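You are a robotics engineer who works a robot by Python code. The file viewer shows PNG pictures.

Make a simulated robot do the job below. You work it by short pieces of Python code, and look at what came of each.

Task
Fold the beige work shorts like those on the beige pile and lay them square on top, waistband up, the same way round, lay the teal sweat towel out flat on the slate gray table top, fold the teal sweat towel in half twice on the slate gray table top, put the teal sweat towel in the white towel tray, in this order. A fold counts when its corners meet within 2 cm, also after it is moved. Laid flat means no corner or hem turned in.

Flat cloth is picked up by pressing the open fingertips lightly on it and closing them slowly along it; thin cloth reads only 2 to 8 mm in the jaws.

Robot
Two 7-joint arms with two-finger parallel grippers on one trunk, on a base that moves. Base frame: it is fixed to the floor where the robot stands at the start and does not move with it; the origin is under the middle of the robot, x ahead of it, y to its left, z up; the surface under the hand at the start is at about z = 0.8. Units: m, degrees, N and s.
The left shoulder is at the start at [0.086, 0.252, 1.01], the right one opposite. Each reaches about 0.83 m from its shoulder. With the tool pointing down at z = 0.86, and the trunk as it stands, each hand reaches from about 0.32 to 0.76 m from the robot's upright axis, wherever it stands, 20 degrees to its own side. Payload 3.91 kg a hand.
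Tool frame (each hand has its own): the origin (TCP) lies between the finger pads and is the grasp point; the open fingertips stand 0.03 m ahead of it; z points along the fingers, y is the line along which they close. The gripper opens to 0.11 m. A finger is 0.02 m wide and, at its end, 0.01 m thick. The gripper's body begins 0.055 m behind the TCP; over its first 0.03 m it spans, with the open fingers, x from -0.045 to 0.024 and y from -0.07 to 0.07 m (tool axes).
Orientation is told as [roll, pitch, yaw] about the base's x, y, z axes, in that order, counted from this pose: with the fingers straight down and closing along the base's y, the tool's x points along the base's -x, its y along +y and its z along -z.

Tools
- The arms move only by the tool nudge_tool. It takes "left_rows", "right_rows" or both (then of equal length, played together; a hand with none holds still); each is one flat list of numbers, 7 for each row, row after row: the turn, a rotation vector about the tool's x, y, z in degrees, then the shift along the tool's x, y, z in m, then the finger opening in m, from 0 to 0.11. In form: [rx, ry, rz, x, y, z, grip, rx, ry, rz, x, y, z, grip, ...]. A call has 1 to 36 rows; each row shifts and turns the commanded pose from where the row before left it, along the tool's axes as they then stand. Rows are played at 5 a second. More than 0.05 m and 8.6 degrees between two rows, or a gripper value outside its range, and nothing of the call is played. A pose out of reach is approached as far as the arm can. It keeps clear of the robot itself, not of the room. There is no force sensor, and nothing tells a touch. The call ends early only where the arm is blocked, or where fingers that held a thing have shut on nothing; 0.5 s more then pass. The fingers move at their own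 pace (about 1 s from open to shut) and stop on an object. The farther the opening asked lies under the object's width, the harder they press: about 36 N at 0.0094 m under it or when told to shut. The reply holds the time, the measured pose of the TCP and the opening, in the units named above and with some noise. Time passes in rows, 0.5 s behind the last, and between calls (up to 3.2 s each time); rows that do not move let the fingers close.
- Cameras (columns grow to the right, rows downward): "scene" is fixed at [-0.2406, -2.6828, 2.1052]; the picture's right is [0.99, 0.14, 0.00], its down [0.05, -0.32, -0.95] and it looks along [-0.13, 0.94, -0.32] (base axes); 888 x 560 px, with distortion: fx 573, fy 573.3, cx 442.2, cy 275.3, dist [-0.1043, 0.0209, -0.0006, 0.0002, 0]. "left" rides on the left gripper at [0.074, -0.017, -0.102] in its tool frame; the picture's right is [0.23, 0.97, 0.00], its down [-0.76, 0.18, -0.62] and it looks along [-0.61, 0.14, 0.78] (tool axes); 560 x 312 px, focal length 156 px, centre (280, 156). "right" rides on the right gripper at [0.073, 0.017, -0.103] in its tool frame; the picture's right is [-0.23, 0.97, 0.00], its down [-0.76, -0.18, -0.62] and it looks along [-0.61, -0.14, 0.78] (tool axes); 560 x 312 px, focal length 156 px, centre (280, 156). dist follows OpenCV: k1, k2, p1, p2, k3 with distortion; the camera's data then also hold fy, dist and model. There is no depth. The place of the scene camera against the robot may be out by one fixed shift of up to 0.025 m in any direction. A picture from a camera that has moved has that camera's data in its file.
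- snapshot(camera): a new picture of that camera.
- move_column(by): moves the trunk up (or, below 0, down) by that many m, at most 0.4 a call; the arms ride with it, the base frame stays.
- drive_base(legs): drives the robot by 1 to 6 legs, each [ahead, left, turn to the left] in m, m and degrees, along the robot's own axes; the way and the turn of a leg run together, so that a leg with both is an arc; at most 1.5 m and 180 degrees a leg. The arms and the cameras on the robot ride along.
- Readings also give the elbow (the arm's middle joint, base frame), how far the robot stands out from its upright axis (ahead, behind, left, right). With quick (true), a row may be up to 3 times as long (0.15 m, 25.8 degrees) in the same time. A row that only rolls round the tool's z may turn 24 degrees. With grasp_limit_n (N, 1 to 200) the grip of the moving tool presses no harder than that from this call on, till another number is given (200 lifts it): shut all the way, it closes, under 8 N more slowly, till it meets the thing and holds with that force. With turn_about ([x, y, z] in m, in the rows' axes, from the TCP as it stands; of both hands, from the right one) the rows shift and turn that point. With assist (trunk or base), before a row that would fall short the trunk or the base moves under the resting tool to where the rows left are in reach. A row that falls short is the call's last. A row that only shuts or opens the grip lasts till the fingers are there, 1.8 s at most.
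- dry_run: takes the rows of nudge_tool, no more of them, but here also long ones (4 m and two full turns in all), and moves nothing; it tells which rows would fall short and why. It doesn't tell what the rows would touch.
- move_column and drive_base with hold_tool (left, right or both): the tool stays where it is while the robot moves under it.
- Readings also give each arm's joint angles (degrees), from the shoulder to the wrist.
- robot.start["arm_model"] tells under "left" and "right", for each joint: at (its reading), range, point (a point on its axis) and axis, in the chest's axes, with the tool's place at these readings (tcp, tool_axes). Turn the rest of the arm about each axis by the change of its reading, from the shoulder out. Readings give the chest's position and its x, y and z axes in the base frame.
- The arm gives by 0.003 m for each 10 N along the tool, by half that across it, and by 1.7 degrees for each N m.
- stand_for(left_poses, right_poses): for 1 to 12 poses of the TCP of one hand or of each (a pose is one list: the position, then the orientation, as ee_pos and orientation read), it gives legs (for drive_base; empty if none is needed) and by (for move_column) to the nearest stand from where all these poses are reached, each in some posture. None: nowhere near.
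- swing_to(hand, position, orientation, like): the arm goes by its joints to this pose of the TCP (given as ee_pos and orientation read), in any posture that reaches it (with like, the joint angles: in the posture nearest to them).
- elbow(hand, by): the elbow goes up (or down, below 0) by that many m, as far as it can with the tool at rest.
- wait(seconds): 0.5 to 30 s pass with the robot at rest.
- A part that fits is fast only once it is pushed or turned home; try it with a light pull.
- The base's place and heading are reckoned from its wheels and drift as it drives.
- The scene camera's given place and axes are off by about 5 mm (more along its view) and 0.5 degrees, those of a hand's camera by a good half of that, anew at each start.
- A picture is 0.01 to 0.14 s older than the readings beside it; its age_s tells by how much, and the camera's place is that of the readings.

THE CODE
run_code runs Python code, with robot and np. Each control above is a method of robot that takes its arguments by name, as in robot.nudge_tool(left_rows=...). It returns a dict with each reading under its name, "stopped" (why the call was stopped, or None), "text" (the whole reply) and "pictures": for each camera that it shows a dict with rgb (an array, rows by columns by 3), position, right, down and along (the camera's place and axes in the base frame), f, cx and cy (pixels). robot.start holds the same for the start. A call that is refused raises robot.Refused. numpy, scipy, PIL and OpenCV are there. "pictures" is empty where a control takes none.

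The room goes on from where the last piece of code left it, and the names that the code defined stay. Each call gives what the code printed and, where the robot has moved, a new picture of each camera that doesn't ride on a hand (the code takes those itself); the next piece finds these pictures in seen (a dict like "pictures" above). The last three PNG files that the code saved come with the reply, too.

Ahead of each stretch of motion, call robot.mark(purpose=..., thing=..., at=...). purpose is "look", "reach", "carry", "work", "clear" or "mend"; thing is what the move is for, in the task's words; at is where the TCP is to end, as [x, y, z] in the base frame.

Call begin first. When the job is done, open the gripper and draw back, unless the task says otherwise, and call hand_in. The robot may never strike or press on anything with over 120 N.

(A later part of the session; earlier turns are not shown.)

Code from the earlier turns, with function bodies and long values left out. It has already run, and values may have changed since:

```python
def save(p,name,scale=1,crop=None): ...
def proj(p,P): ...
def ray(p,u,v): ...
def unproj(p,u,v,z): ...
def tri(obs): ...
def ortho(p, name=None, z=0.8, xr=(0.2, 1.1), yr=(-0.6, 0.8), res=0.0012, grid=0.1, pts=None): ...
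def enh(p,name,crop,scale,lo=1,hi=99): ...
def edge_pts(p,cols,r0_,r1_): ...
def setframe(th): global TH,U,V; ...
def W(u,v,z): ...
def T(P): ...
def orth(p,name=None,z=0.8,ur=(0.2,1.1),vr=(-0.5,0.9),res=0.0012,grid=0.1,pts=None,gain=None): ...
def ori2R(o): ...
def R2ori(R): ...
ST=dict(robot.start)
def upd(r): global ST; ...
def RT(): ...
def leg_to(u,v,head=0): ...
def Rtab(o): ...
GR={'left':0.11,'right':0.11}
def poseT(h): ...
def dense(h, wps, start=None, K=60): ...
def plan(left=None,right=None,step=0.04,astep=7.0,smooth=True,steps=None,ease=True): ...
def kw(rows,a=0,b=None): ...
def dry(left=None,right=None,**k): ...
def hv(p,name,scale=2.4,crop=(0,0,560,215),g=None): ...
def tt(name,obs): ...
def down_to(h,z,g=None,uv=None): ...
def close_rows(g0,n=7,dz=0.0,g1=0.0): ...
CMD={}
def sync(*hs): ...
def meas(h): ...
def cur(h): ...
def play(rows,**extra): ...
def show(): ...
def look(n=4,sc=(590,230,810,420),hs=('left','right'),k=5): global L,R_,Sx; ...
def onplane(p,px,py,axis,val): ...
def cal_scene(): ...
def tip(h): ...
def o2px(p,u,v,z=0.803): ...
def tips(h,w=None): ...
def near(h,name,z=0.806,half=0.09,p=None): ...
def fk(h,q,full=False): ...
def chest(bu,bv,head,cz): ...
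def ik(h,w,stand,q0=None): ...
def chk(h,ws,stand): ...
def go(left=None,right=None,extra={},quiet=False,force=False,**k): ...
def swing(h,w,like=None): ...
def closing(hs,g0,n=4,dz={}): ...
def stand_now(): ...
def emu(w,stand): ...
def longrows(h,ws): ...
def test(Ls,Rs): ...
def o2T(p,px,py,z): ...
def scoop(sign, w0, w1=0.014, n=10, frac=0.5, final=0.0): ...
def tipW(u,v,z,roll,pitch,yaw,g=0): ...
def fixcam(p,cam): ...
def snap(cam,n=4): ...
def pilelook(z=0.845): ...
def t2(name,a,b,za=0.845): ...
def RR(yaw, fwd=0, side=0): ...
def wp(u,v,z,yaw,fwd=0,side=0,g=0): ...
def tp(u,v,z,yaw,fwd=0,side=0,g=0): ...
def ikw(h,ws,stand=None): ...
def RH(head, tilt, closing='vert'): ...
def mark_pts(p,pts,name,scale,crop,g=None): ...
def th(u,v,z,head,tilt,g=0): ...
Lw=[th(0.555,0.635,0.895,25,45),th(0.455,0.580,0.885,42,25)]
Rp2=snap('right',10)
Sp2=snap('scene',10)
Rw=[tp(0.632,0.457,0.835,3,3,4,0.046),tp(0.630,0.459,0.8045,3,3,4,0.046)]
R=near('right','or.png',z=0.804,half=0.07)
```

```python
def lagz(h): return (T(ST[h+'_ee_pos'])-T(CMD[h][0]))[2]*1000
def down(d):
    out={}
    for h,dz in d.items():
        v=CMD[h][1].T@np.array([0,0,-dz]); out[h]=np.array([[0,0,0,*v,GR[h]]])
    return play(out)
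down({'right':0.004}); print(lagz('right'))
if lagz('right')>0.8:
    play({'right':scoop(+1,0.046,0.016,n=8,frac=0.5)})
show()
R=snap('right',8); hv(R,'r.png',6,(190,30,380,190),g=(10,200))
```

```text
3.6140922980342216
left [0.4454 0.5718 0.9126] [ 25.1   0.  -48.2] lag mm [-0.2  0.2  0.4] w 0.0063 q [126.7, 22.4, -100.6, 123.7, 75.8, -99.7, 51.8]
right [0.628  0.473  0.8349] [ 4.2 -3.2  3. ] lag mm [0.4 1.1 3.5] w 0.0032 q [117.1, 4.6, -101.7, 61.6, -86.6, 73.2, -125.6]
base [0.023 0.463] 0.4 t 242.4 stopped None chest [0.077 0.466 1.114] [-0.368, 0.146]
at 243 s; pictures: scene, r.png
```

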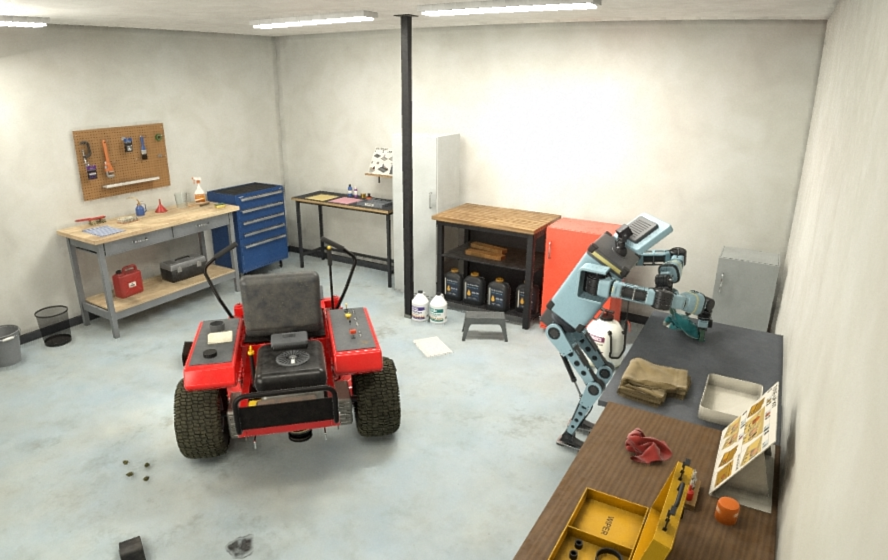

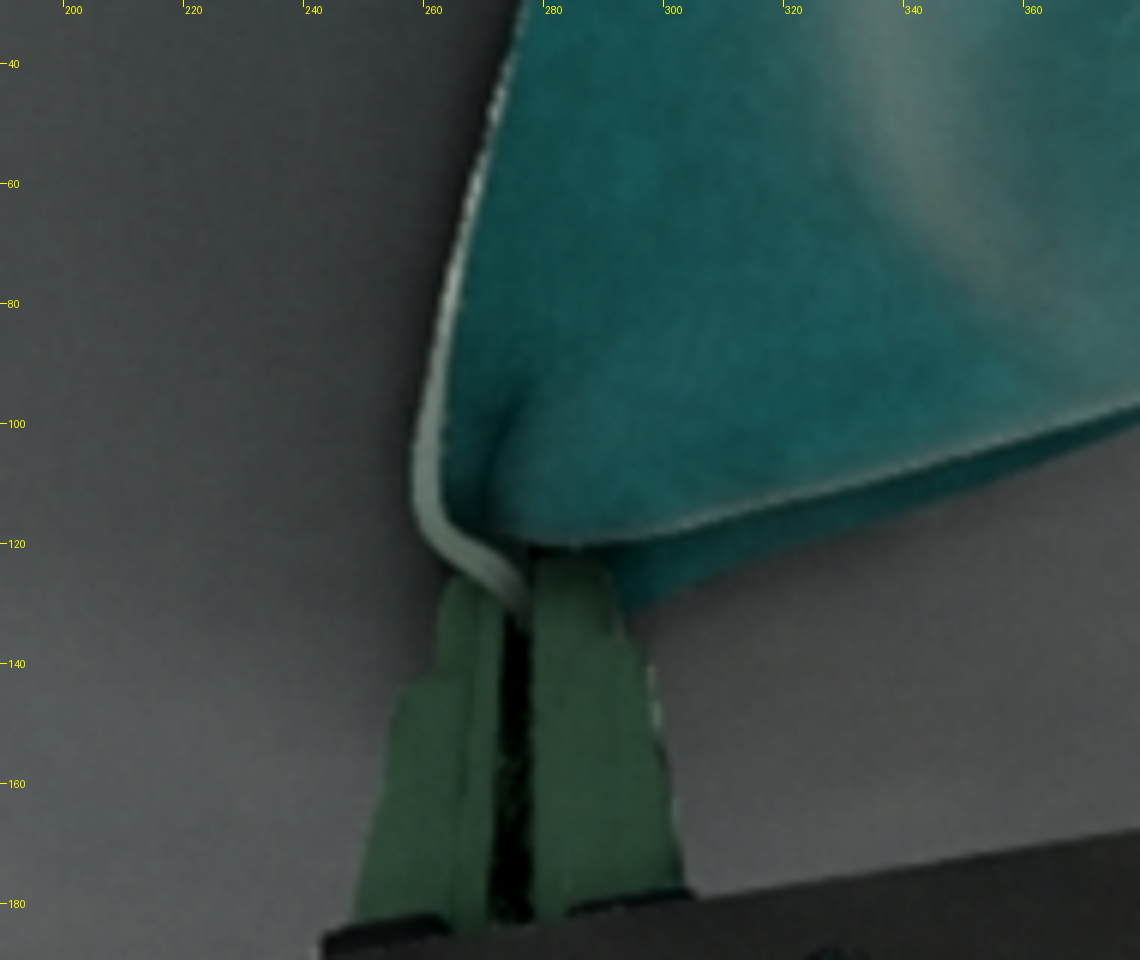

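```python
Lw=[th(0.457,0.580,0.905,42,24),th(0.47,0.578,1.00,22,22),th(0.49,0.570,1.12,0,25)]
Rw=[tp(0.627,0.470,0.835,-5,4,4),tp(0.57,0.395,0.975,-50,12,2),th(0.49,0.340,1.12,0,25)]
ikw('left',Lw); ikw('right',Rw)
robot.mark(purpose="work",thing="teal sweat towel",at=W(*Lw[-1][0]).tolist())
go(Lw,Rw,steps=[0.02,0.035,0.035])
L,R,S=look(n=8,sc=(610,220,770,380),k=6)
```

```text
left [0.448, 0.572, 0.932, 24.0, 0.0, -48.0] OK  [126, 24, -99, 122, 79, -100, 49] elb [0.4  0.83 1.15] wr [0.39 0.52 1.11]
   left [0.46, 0.574, 1.028, 22.0, 0.0, -68.0] OK  [134, 29, -89, 122, 87, -99, 22] elb [0.38 0.86 1.19] wr [0.39 0.55 1.2 ]
   left [0.477, 0.57, 1.147, 25.0, 0.0, -90.0] OK  [141, 31, -78, 113, 94, -101, -8] elb [0.36 0.86 1.23] wr [0.4  0.57 1.32]
   right [0.625, 0.468, 0.865, 4.333, -3.636, -4.998] OK  [112, 5, -92, 62, -94, 80, -118] elb [0.42 0.21 1.08] wr [0.61 0.45 1.05]
   right [0.564, 0.394, 1.004, 10.502, -6.171, -50.357] OK  [125, 24, -86, 95, -93, 91, -59] elb [0.4  0.11 1.15] wr [0.52 0.39 1.19]
   right [0.477, 0.34, 1.147, 25.0, 0.0, -90.0] OK  [141, 35, -78, 115, -85, 101, -10] elb [0.35 0.05 1.23] wr [0.4  0.34 1.32]
left [0.4777 0.5698 1.1477] [ 24.9   0.2 -90.1] lag mm [ 0.4 -0.2  0.5] w 0.0059 q [145.1, 30.6, -78.5, 113.3, 95.2, -100.5, -7.5]
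right [0.4779 0.3394 1.1473] [ 24.8   0.1 -89.8] lag mm [ 0.6 -0.6  0.1] w 0.0028 q [154.1, 36.6, -88.7, 116.0, -79.8, 93.0, -9.8]
base [0.023 0.463] 0.4 t 246.0 stopped None chest [0.078 0.466 1.113] [-0.368, 0.146]
at 249 s; pictures: scene, l.png, r.png, s.png
```

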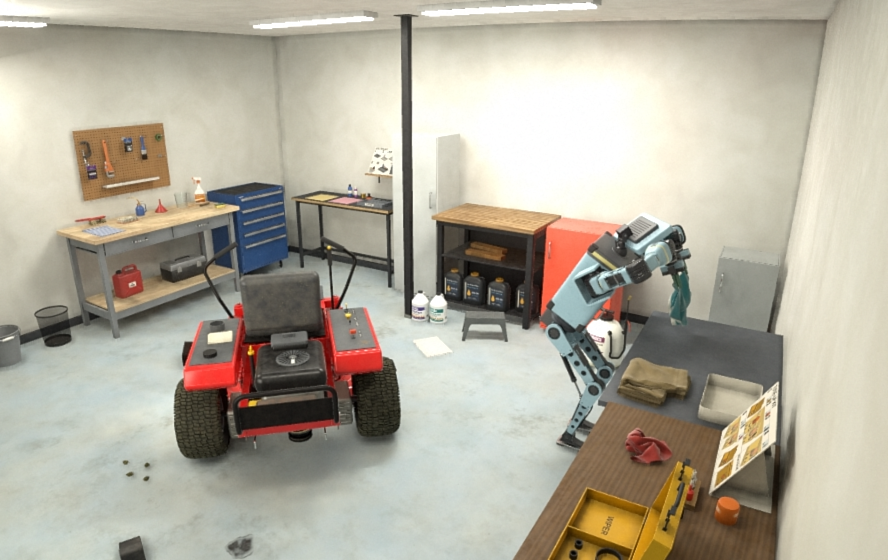

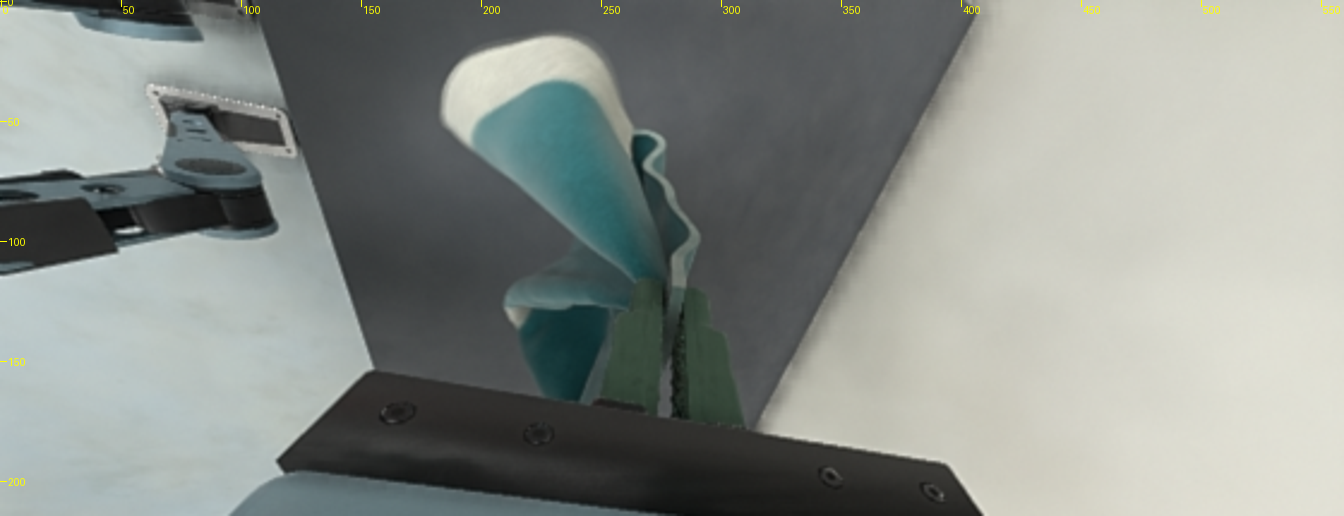

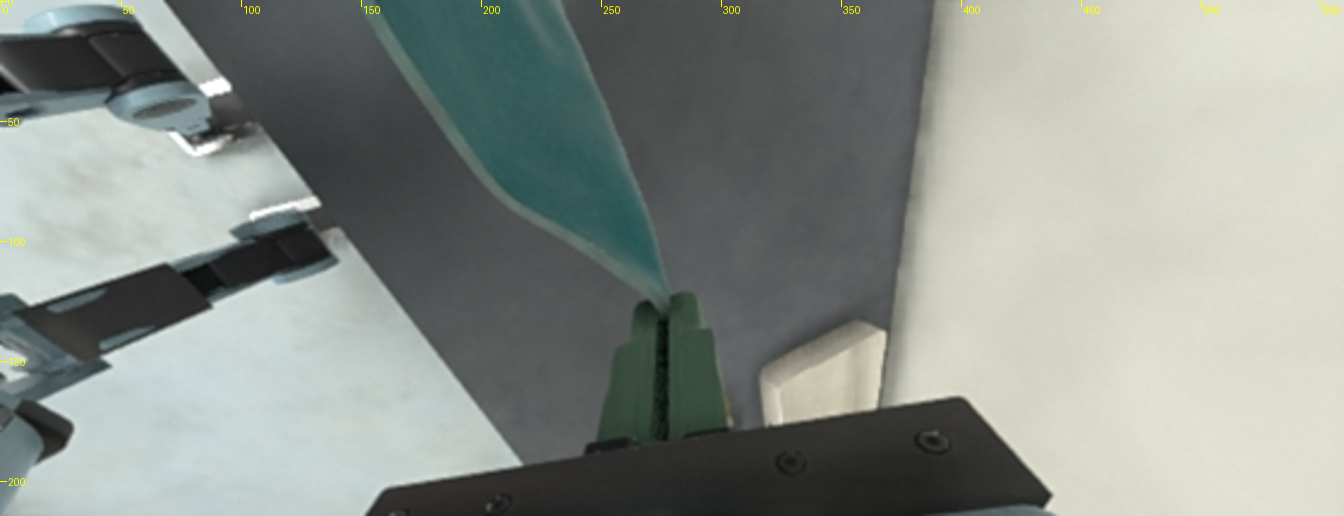

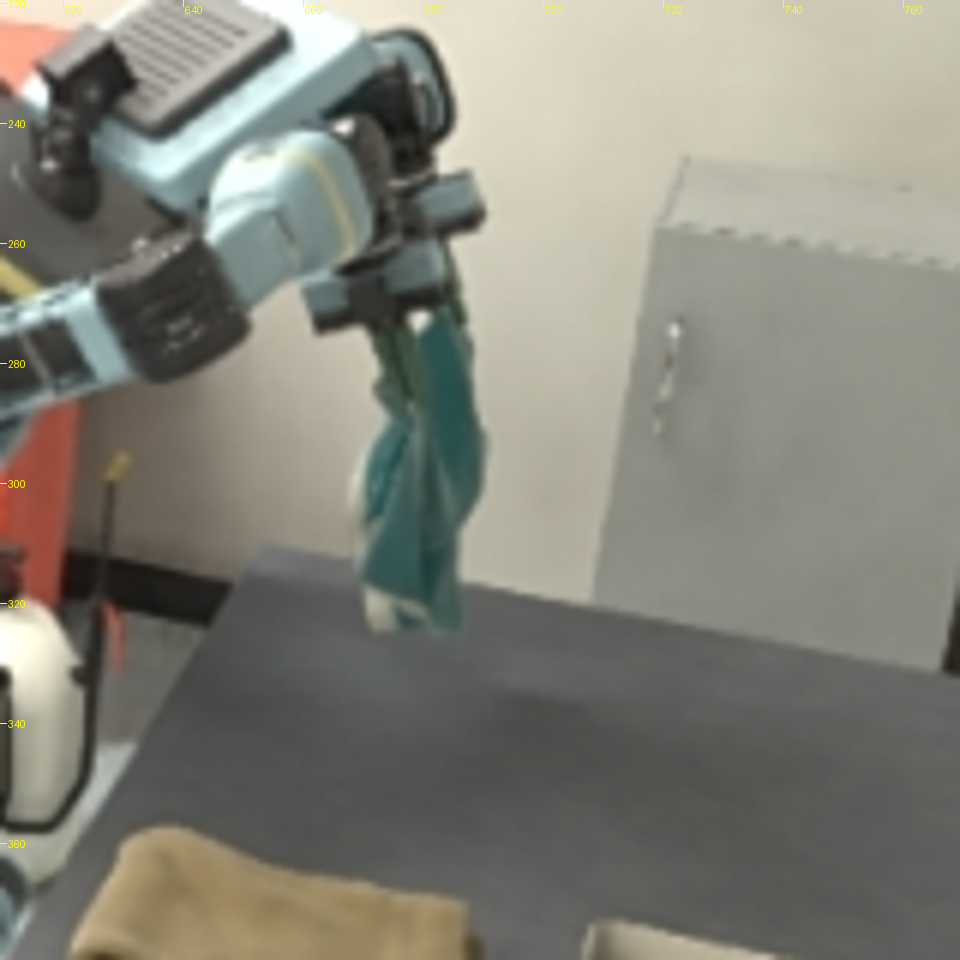

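```python
L=snap('left',12);R=snap('right',12);S=snap('scene',12)
hv(L,'l.png',7,(170,0,330,190),g=(20,220))
hv(S,'s.png',16,(655,250,705,330),g=(40,230))
hv(R,'r.png',5,(120,0,340,200),g=(20,220))
Lp3,Rp3,Sp3=L,R,S
print(proj(S,tip('left')),proj(S,tip('right')))
```

```text
[686.32952805 274.47062542] [679.491331   287.28127511]
at 249 s; pictures: l.png, s.png, r.png
```

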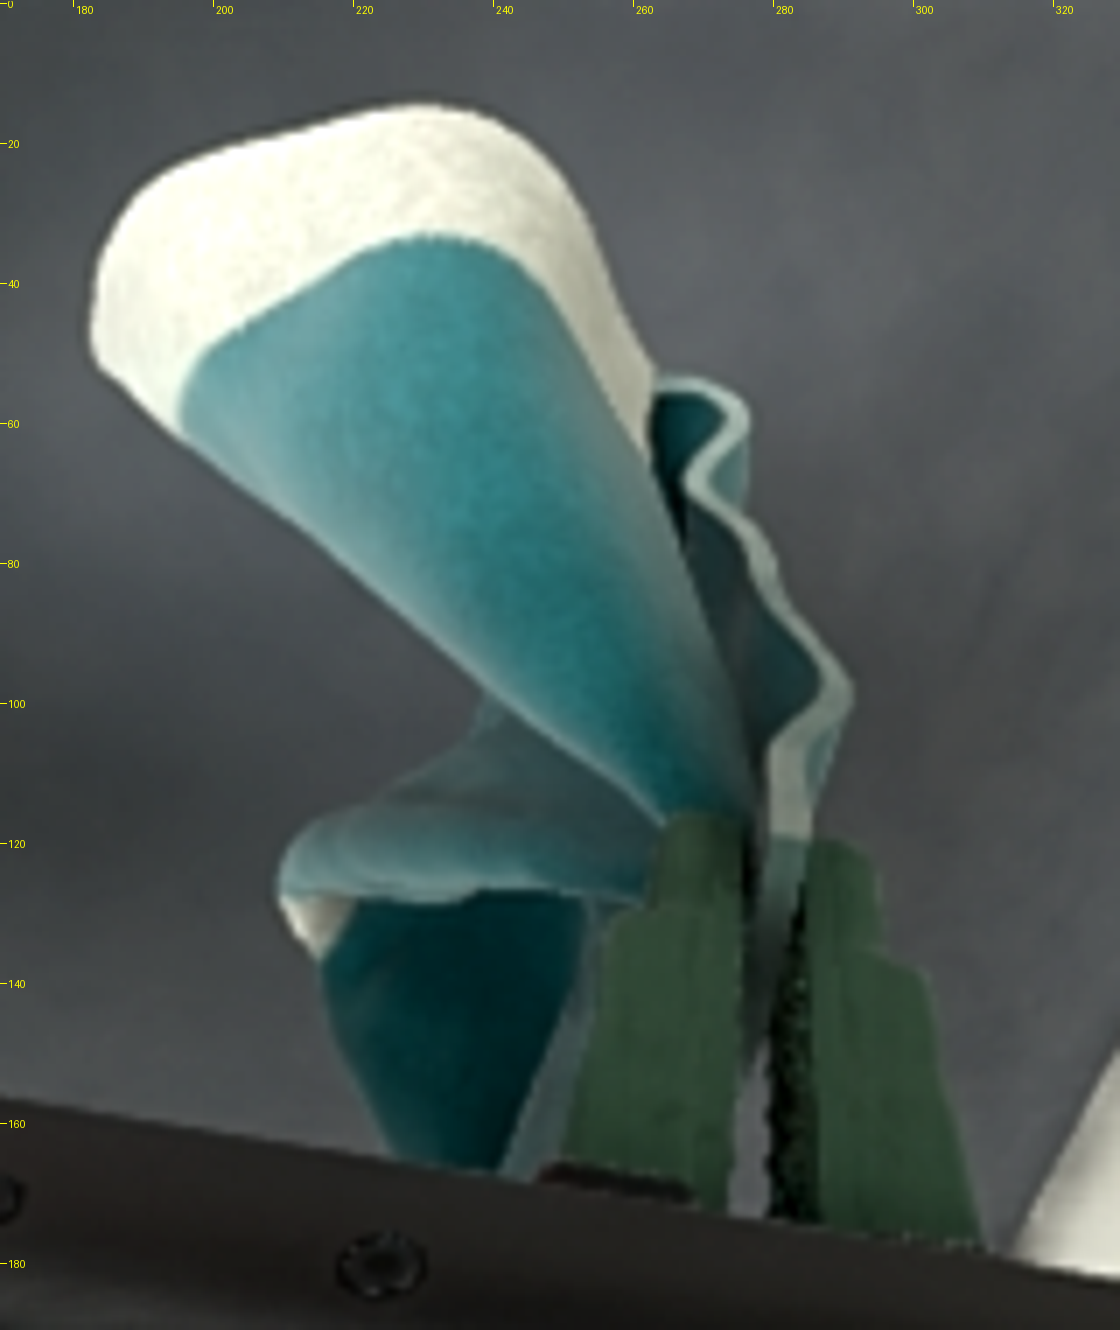

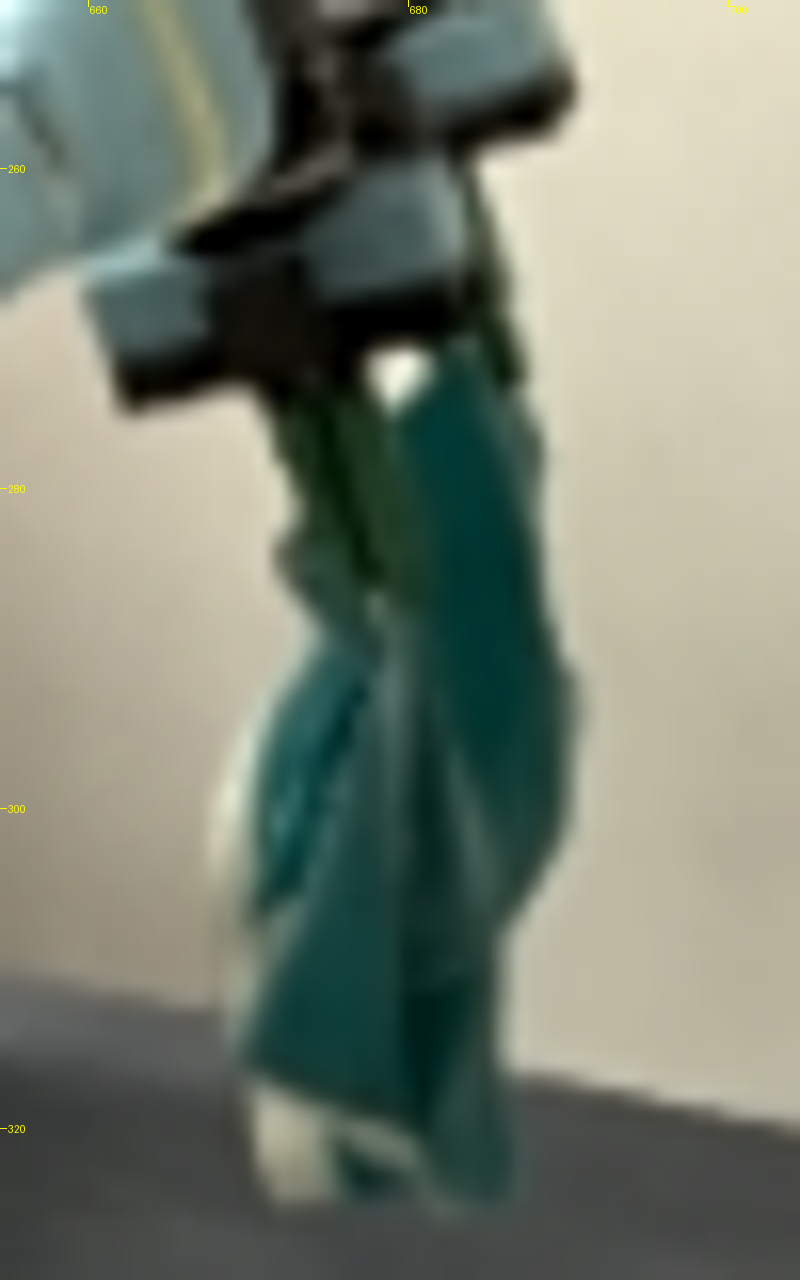

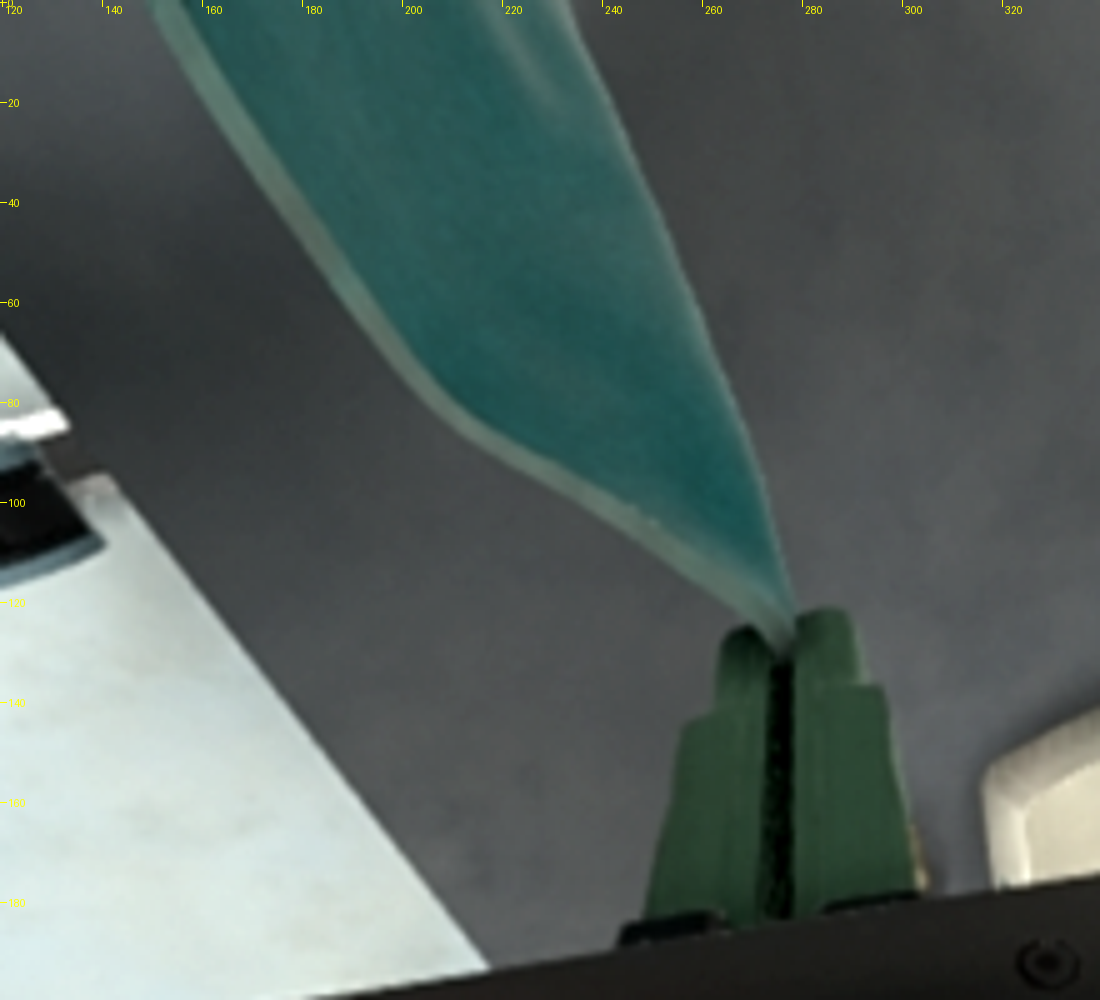

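```python
Lw=[tp(0.525,0.54,1.02,-90,15,-30),tp(0.55,0.45,0.935,-90,5,-60)]
Rw=[tp(0.525,0.345,1.15,-90,25,3),tp(0.55,0.355,1.165,-90,28,8)]
ikw('left',Lw); ikw('right',Rw)
print(test(Lw,Rw))
for a,b in zip(Lw,Rw): print(np.linalg.norm((a[0]+0.02*a[1][:,2])-(b[0]+0.02*b[1][:,2])))
print('cam L',Lw[-1][0]+Lw[-1][1]@np.array([0.074,-0.017,-0.102]))
```

```text
left [0.518, 0.555, 1.045, 17.192, -28.879, -98.499] OK  [117, 42, -72, 112, 94, -73, -23] elb [0.35 0.92 1.11] wr [0.48 0.65 1.2 ]
   left [0.549, 0.476, 0.95, 9.925, -59.624, -98.584] OK  [92, 34, -65, 98, 104, -51, -45] elb [0.35 0.88 0.99] wr [0.54 0.64 1.04]
   right [0.512, 0.343, 1.177, 25.03, 2.719, -88.731] OK  [147, 34, -83, 105, -83, 96, -18] elb [0.34 0.05 1.25] wr [0.43 0.33 1.35]
   right [0.536, 0.351, 1.191, 28.233, 7.058, -86.225] OK  [145, 34, -81, 101, -85, 91, -22] elb [0.35 0.05 1.25] wr [0.45 0.32 1.36]
every row is in reach
0.2393579586641163
0.25631740537878983
cam L [0.53289786 0.60131535 0.93542519]
at 249 s; pictures: scene
```

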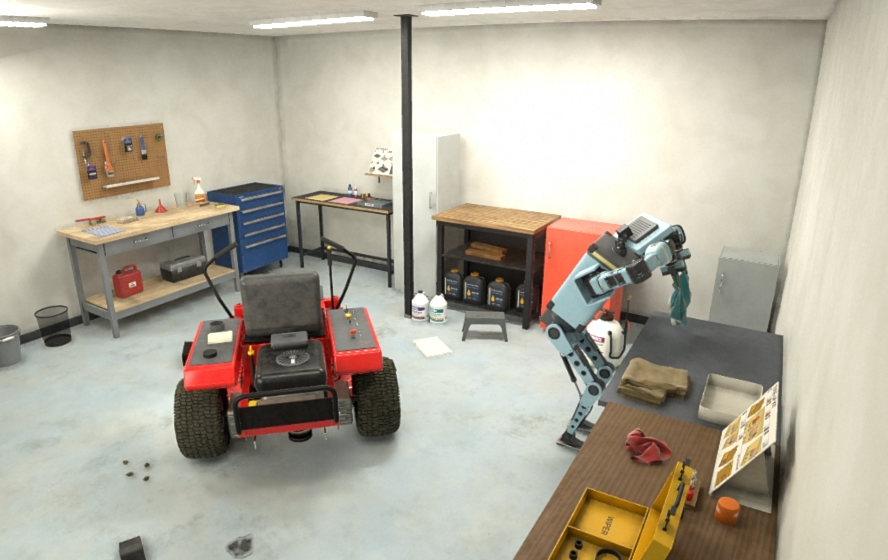

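```python
Lw=[tp(0.54,0.545,1.07,-90,18,-28),tp(0.59,0.445,1.022,-90,8,-58)]
Rw=[tp(0.54,0.345,1.19,-90,36,3),tp(0.59,0.352,1.25,-90,48,6)]
ikw('left',Lw); ikw('right',Rw)
for a,b in zip(Lw,Rw): print(np.linalg.norm((a[0]+0.02*a[1][:,2])-(b[0]+0.02*b[1][:,2])))
robot.mark(purpose="mend",thing="teal sweat towel",at=W(*Lw[-1][0]).tolist())
go(Lw,Rw,step=0.03)
L,R,S=look(n=8,sc=(630,220,770,370),k=7)
```

```text
left [0.532, 0.559, 1.095, 20.203, -26.519, -99.331] OK  [122, 39, -70, 107, 95, -79, -25] elb [0.36 0.91 1.14] wr [0.48 0.65 1.25]
   left [0.588, 0.47, 1.038, 14.854, -57.118, -102.556] OK  [102, 28, -62, 90, 105, -59, -43] elb [0.38 0.85 1.04] wr [0.57 0.63 1.14]
   right [0.522, 0.343, 1.214, 36.037, 2.427, -88.236] OK  [145, 33, -76, 106, -93, 98, -18] elb [0.35 0.06 1.25] wr [0.41 0.33 1.37]
   right [0.568, 0.349, 1.27, 48.156, 4.011, -85.534] OK  [147, 32, -76, 99, -102, 91, -25] elb [0.34 0.06 1.26] wr [0.43 0.33 1.4 ]
0.23758797984013094
0.2513630504491378
left [0.5884 0.47   1.0383] [  15.1  -57.  -102.9] lag mm [ 0.6 -0.4  0.6] w 0.0059 q [107.0, 29.6, -65.8, 91.2, 107.8, -56.4, -42.3]
right [0.5691 0.3473 1.2696] [ 48.1   4.2 -85.5] lag mm [ 1.2 -1.6 -0.4] w 0.0028 q [152.5, 33.2, -79.0, 100.5, -99.5, 89.7, -23.8]
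base [0.023 0.463] 0.4 t 252.1 stopped None chest [0.078 0.466 1.113] [-0.368, 0.146]
at 253 s; pictures: scene, l.png, r.png, s.png
```

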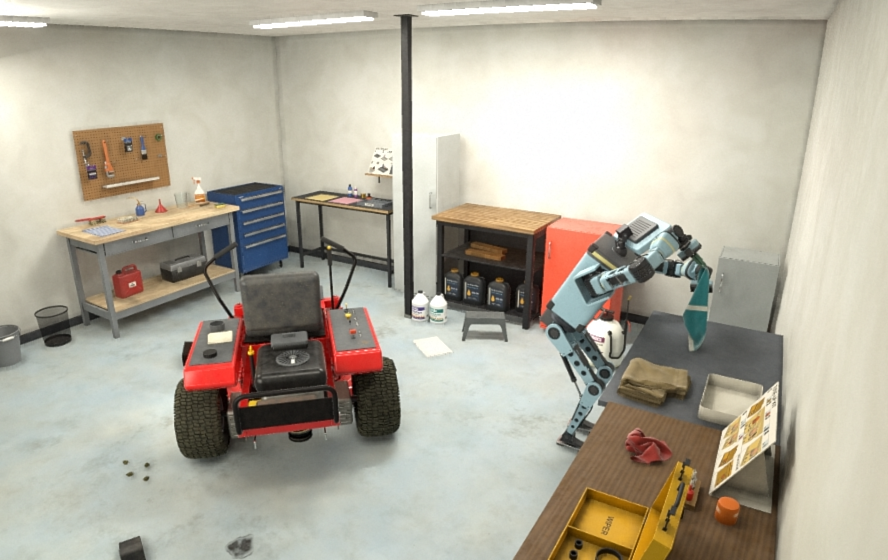

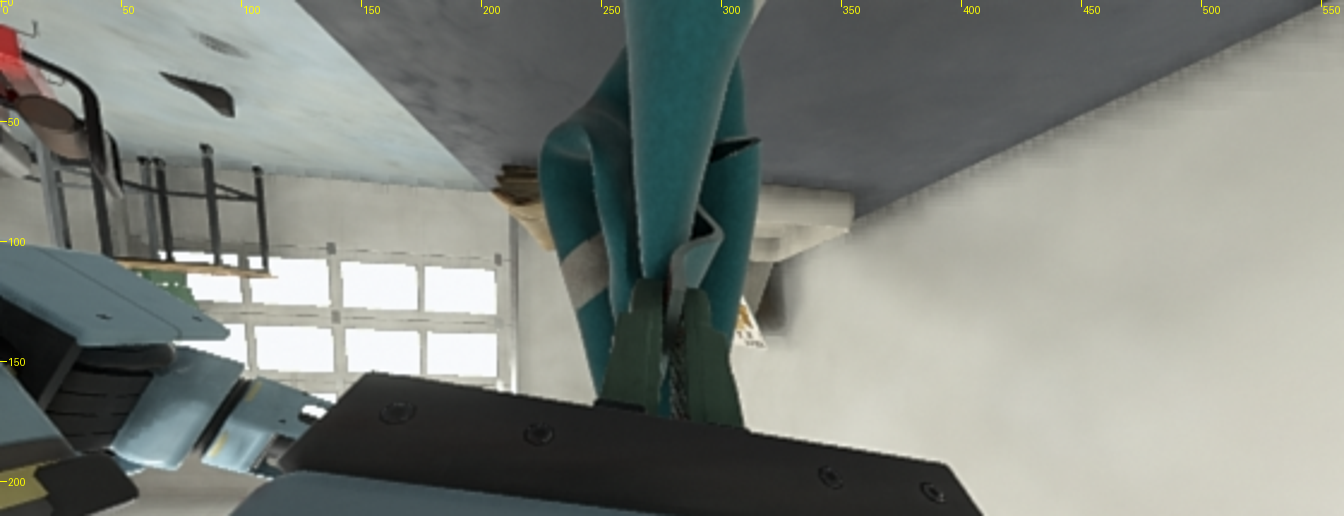

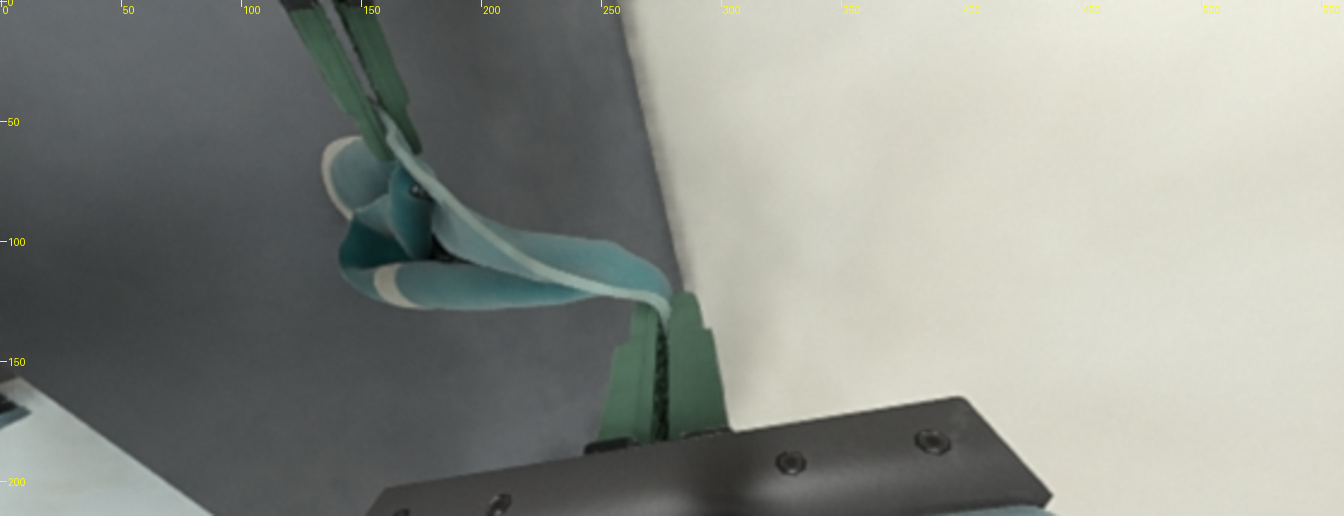

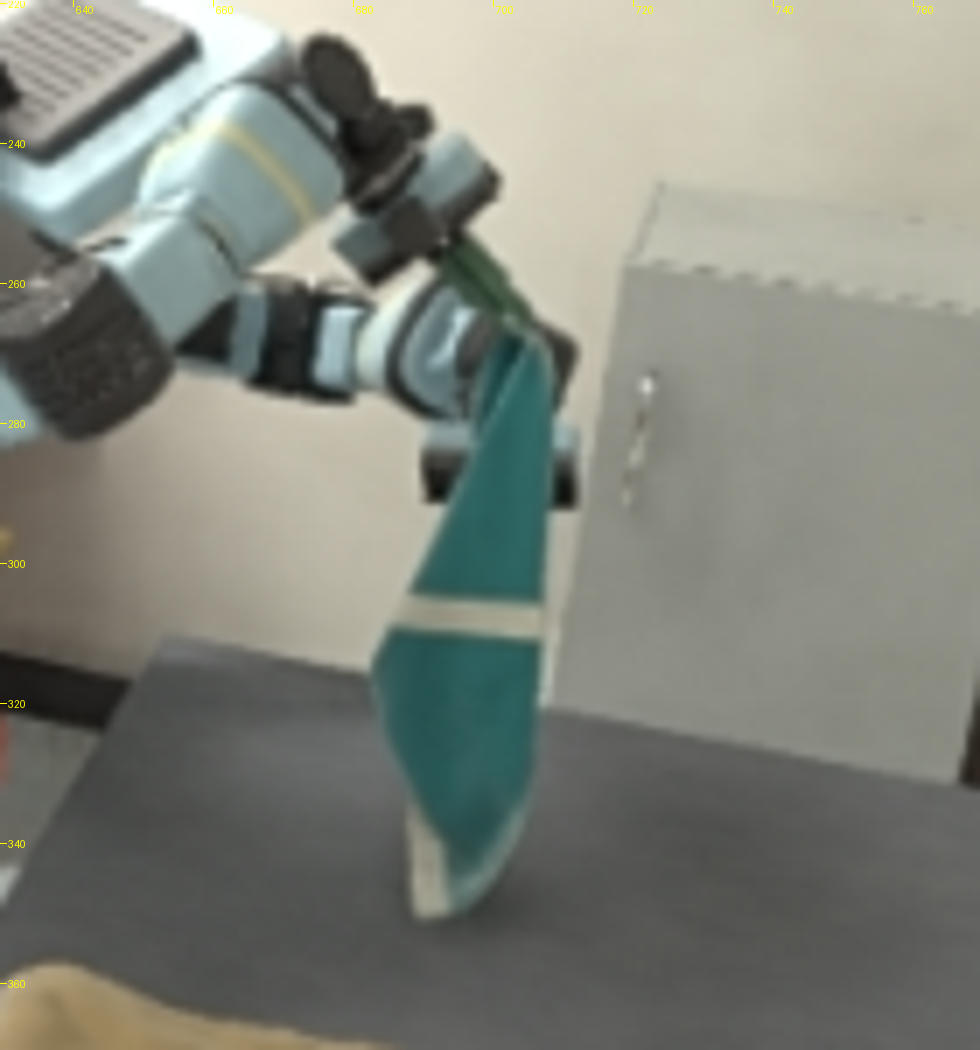

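```python
Lp4,Rp4,Sp4=L,R,S
robot.mark(purpose="mend",thing="teal sweat towel",at=CMD['left'][0].tolist())
play({'left':np.array([[0,0,0,0,0,0,0.02],[0,0,0,0,0,0,0.035],[0,0,0,0,0,0,0.05]])})
show()
L,R,S=look(n=8,sc=(630,220,770,370),k=7)
```

```text
left [0.5885 0.4701 1.0382] [  15.2  -57.  -102.9] lag mm [ 0.8 -0.4  0.5] w 0.05 q [107.0, 29.6, -65.8, 91.2, 107.8, -56.4, -42.3]
right [0.5691 0.3474 1.2696] [ 48.1   4.2 -85.5] lag mm [ 1.3 -1.4 -0.4] w 0.0028 q [152.5, 33.2, -79.0, 100.5, -99.5, 89.7, -23.8]
base [0.023 0.463] 0.4 t 253.9 stopped None chest [0.078 0.466 1.113] [-0.368, 0.146]
at 259 s; pictures: scene, l.png, r.png, s.png
```

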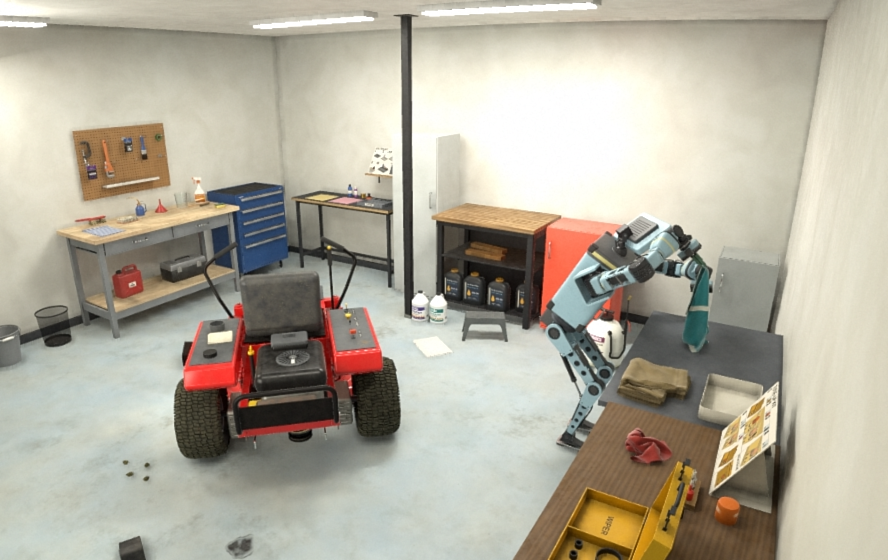

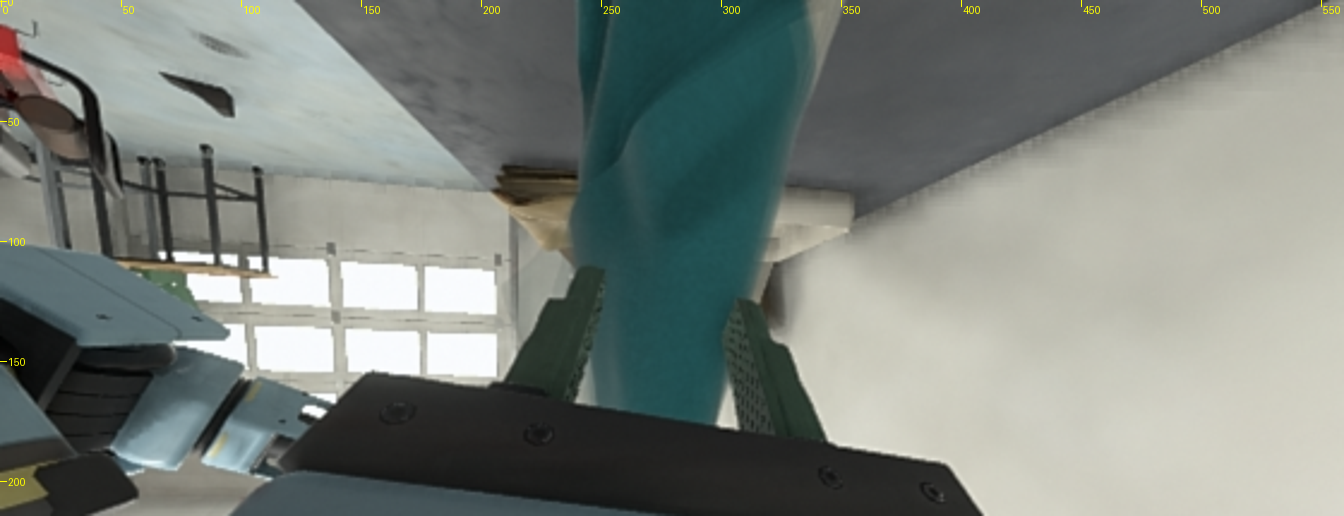

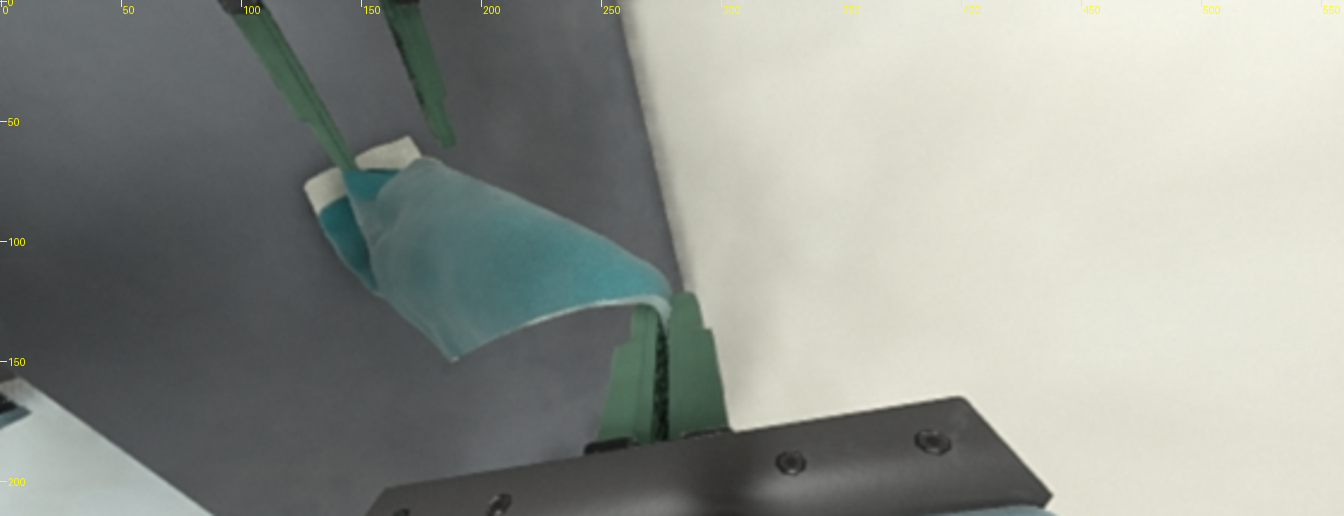

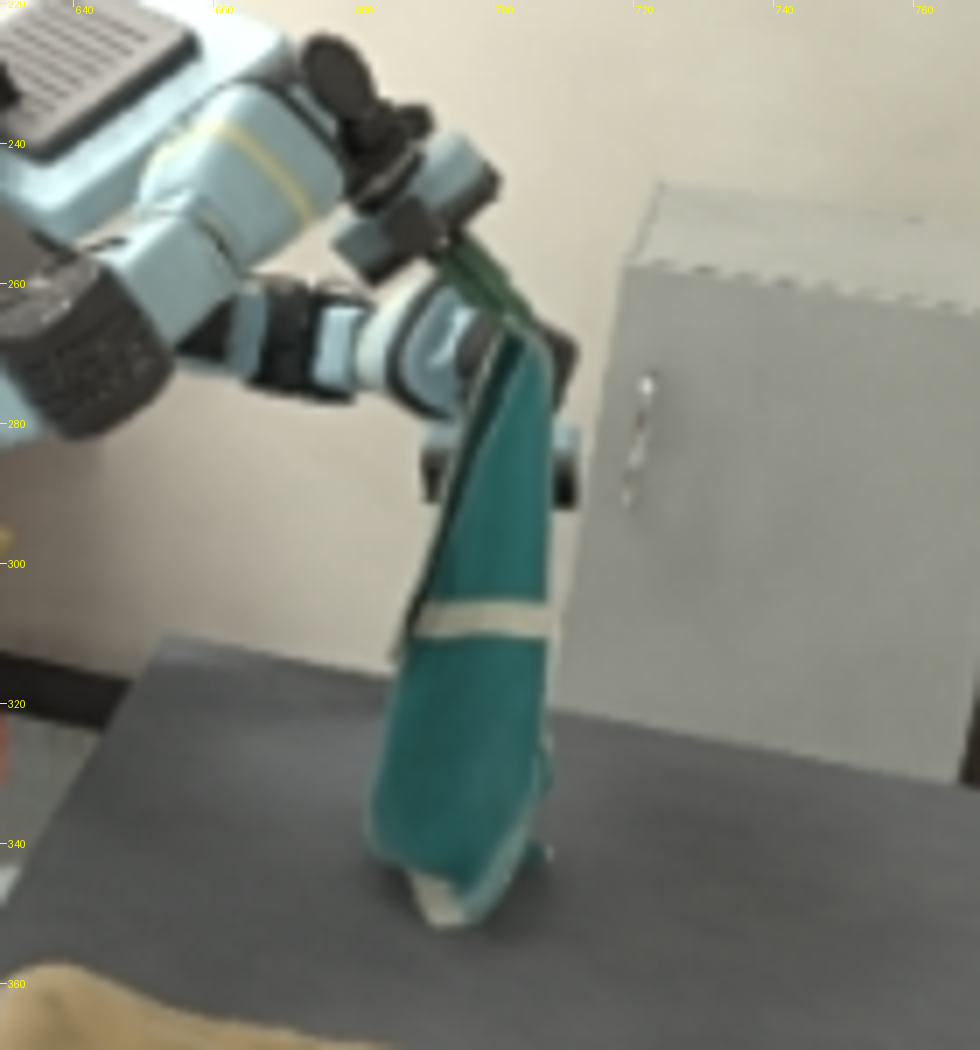

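```python
L=snap('left',12);R=snap('right',12);S=snap('scene',12); Lp5,Rp5,Sp5=L,R,S
hv(R,'r.png',7,(110,30,300,170),g=(20,220))
hv(S,'s.png',13,(670,255,725,360),g=(30,230))
hv(L,'l.png',5,(200,0,380,190),g=(10,170))
tt('C1',[(R,188.5,149.5),(S,685.5,314)])
for px in [(170,56),(126,77),(143,70)]: print(px,o2T(R,*px,0.803))
print(T(R['position']),T(tip('right')))
```

```text
C1 [0.5476 0.293  1.0024] [0.0047, 0.0047]
(170, 56) [0.666  0.4774 0.803 ]
(126, 77) [0.5508 0.4519 0.803 ]
(143, 70) [0.5907 0.4588 0.803 ]
[0.49938149 0.40865695 1.3557    ] [0.59127084 0.3506583  1.24961883]
at 259 s; pictures: r.png, s.png, l.png
```

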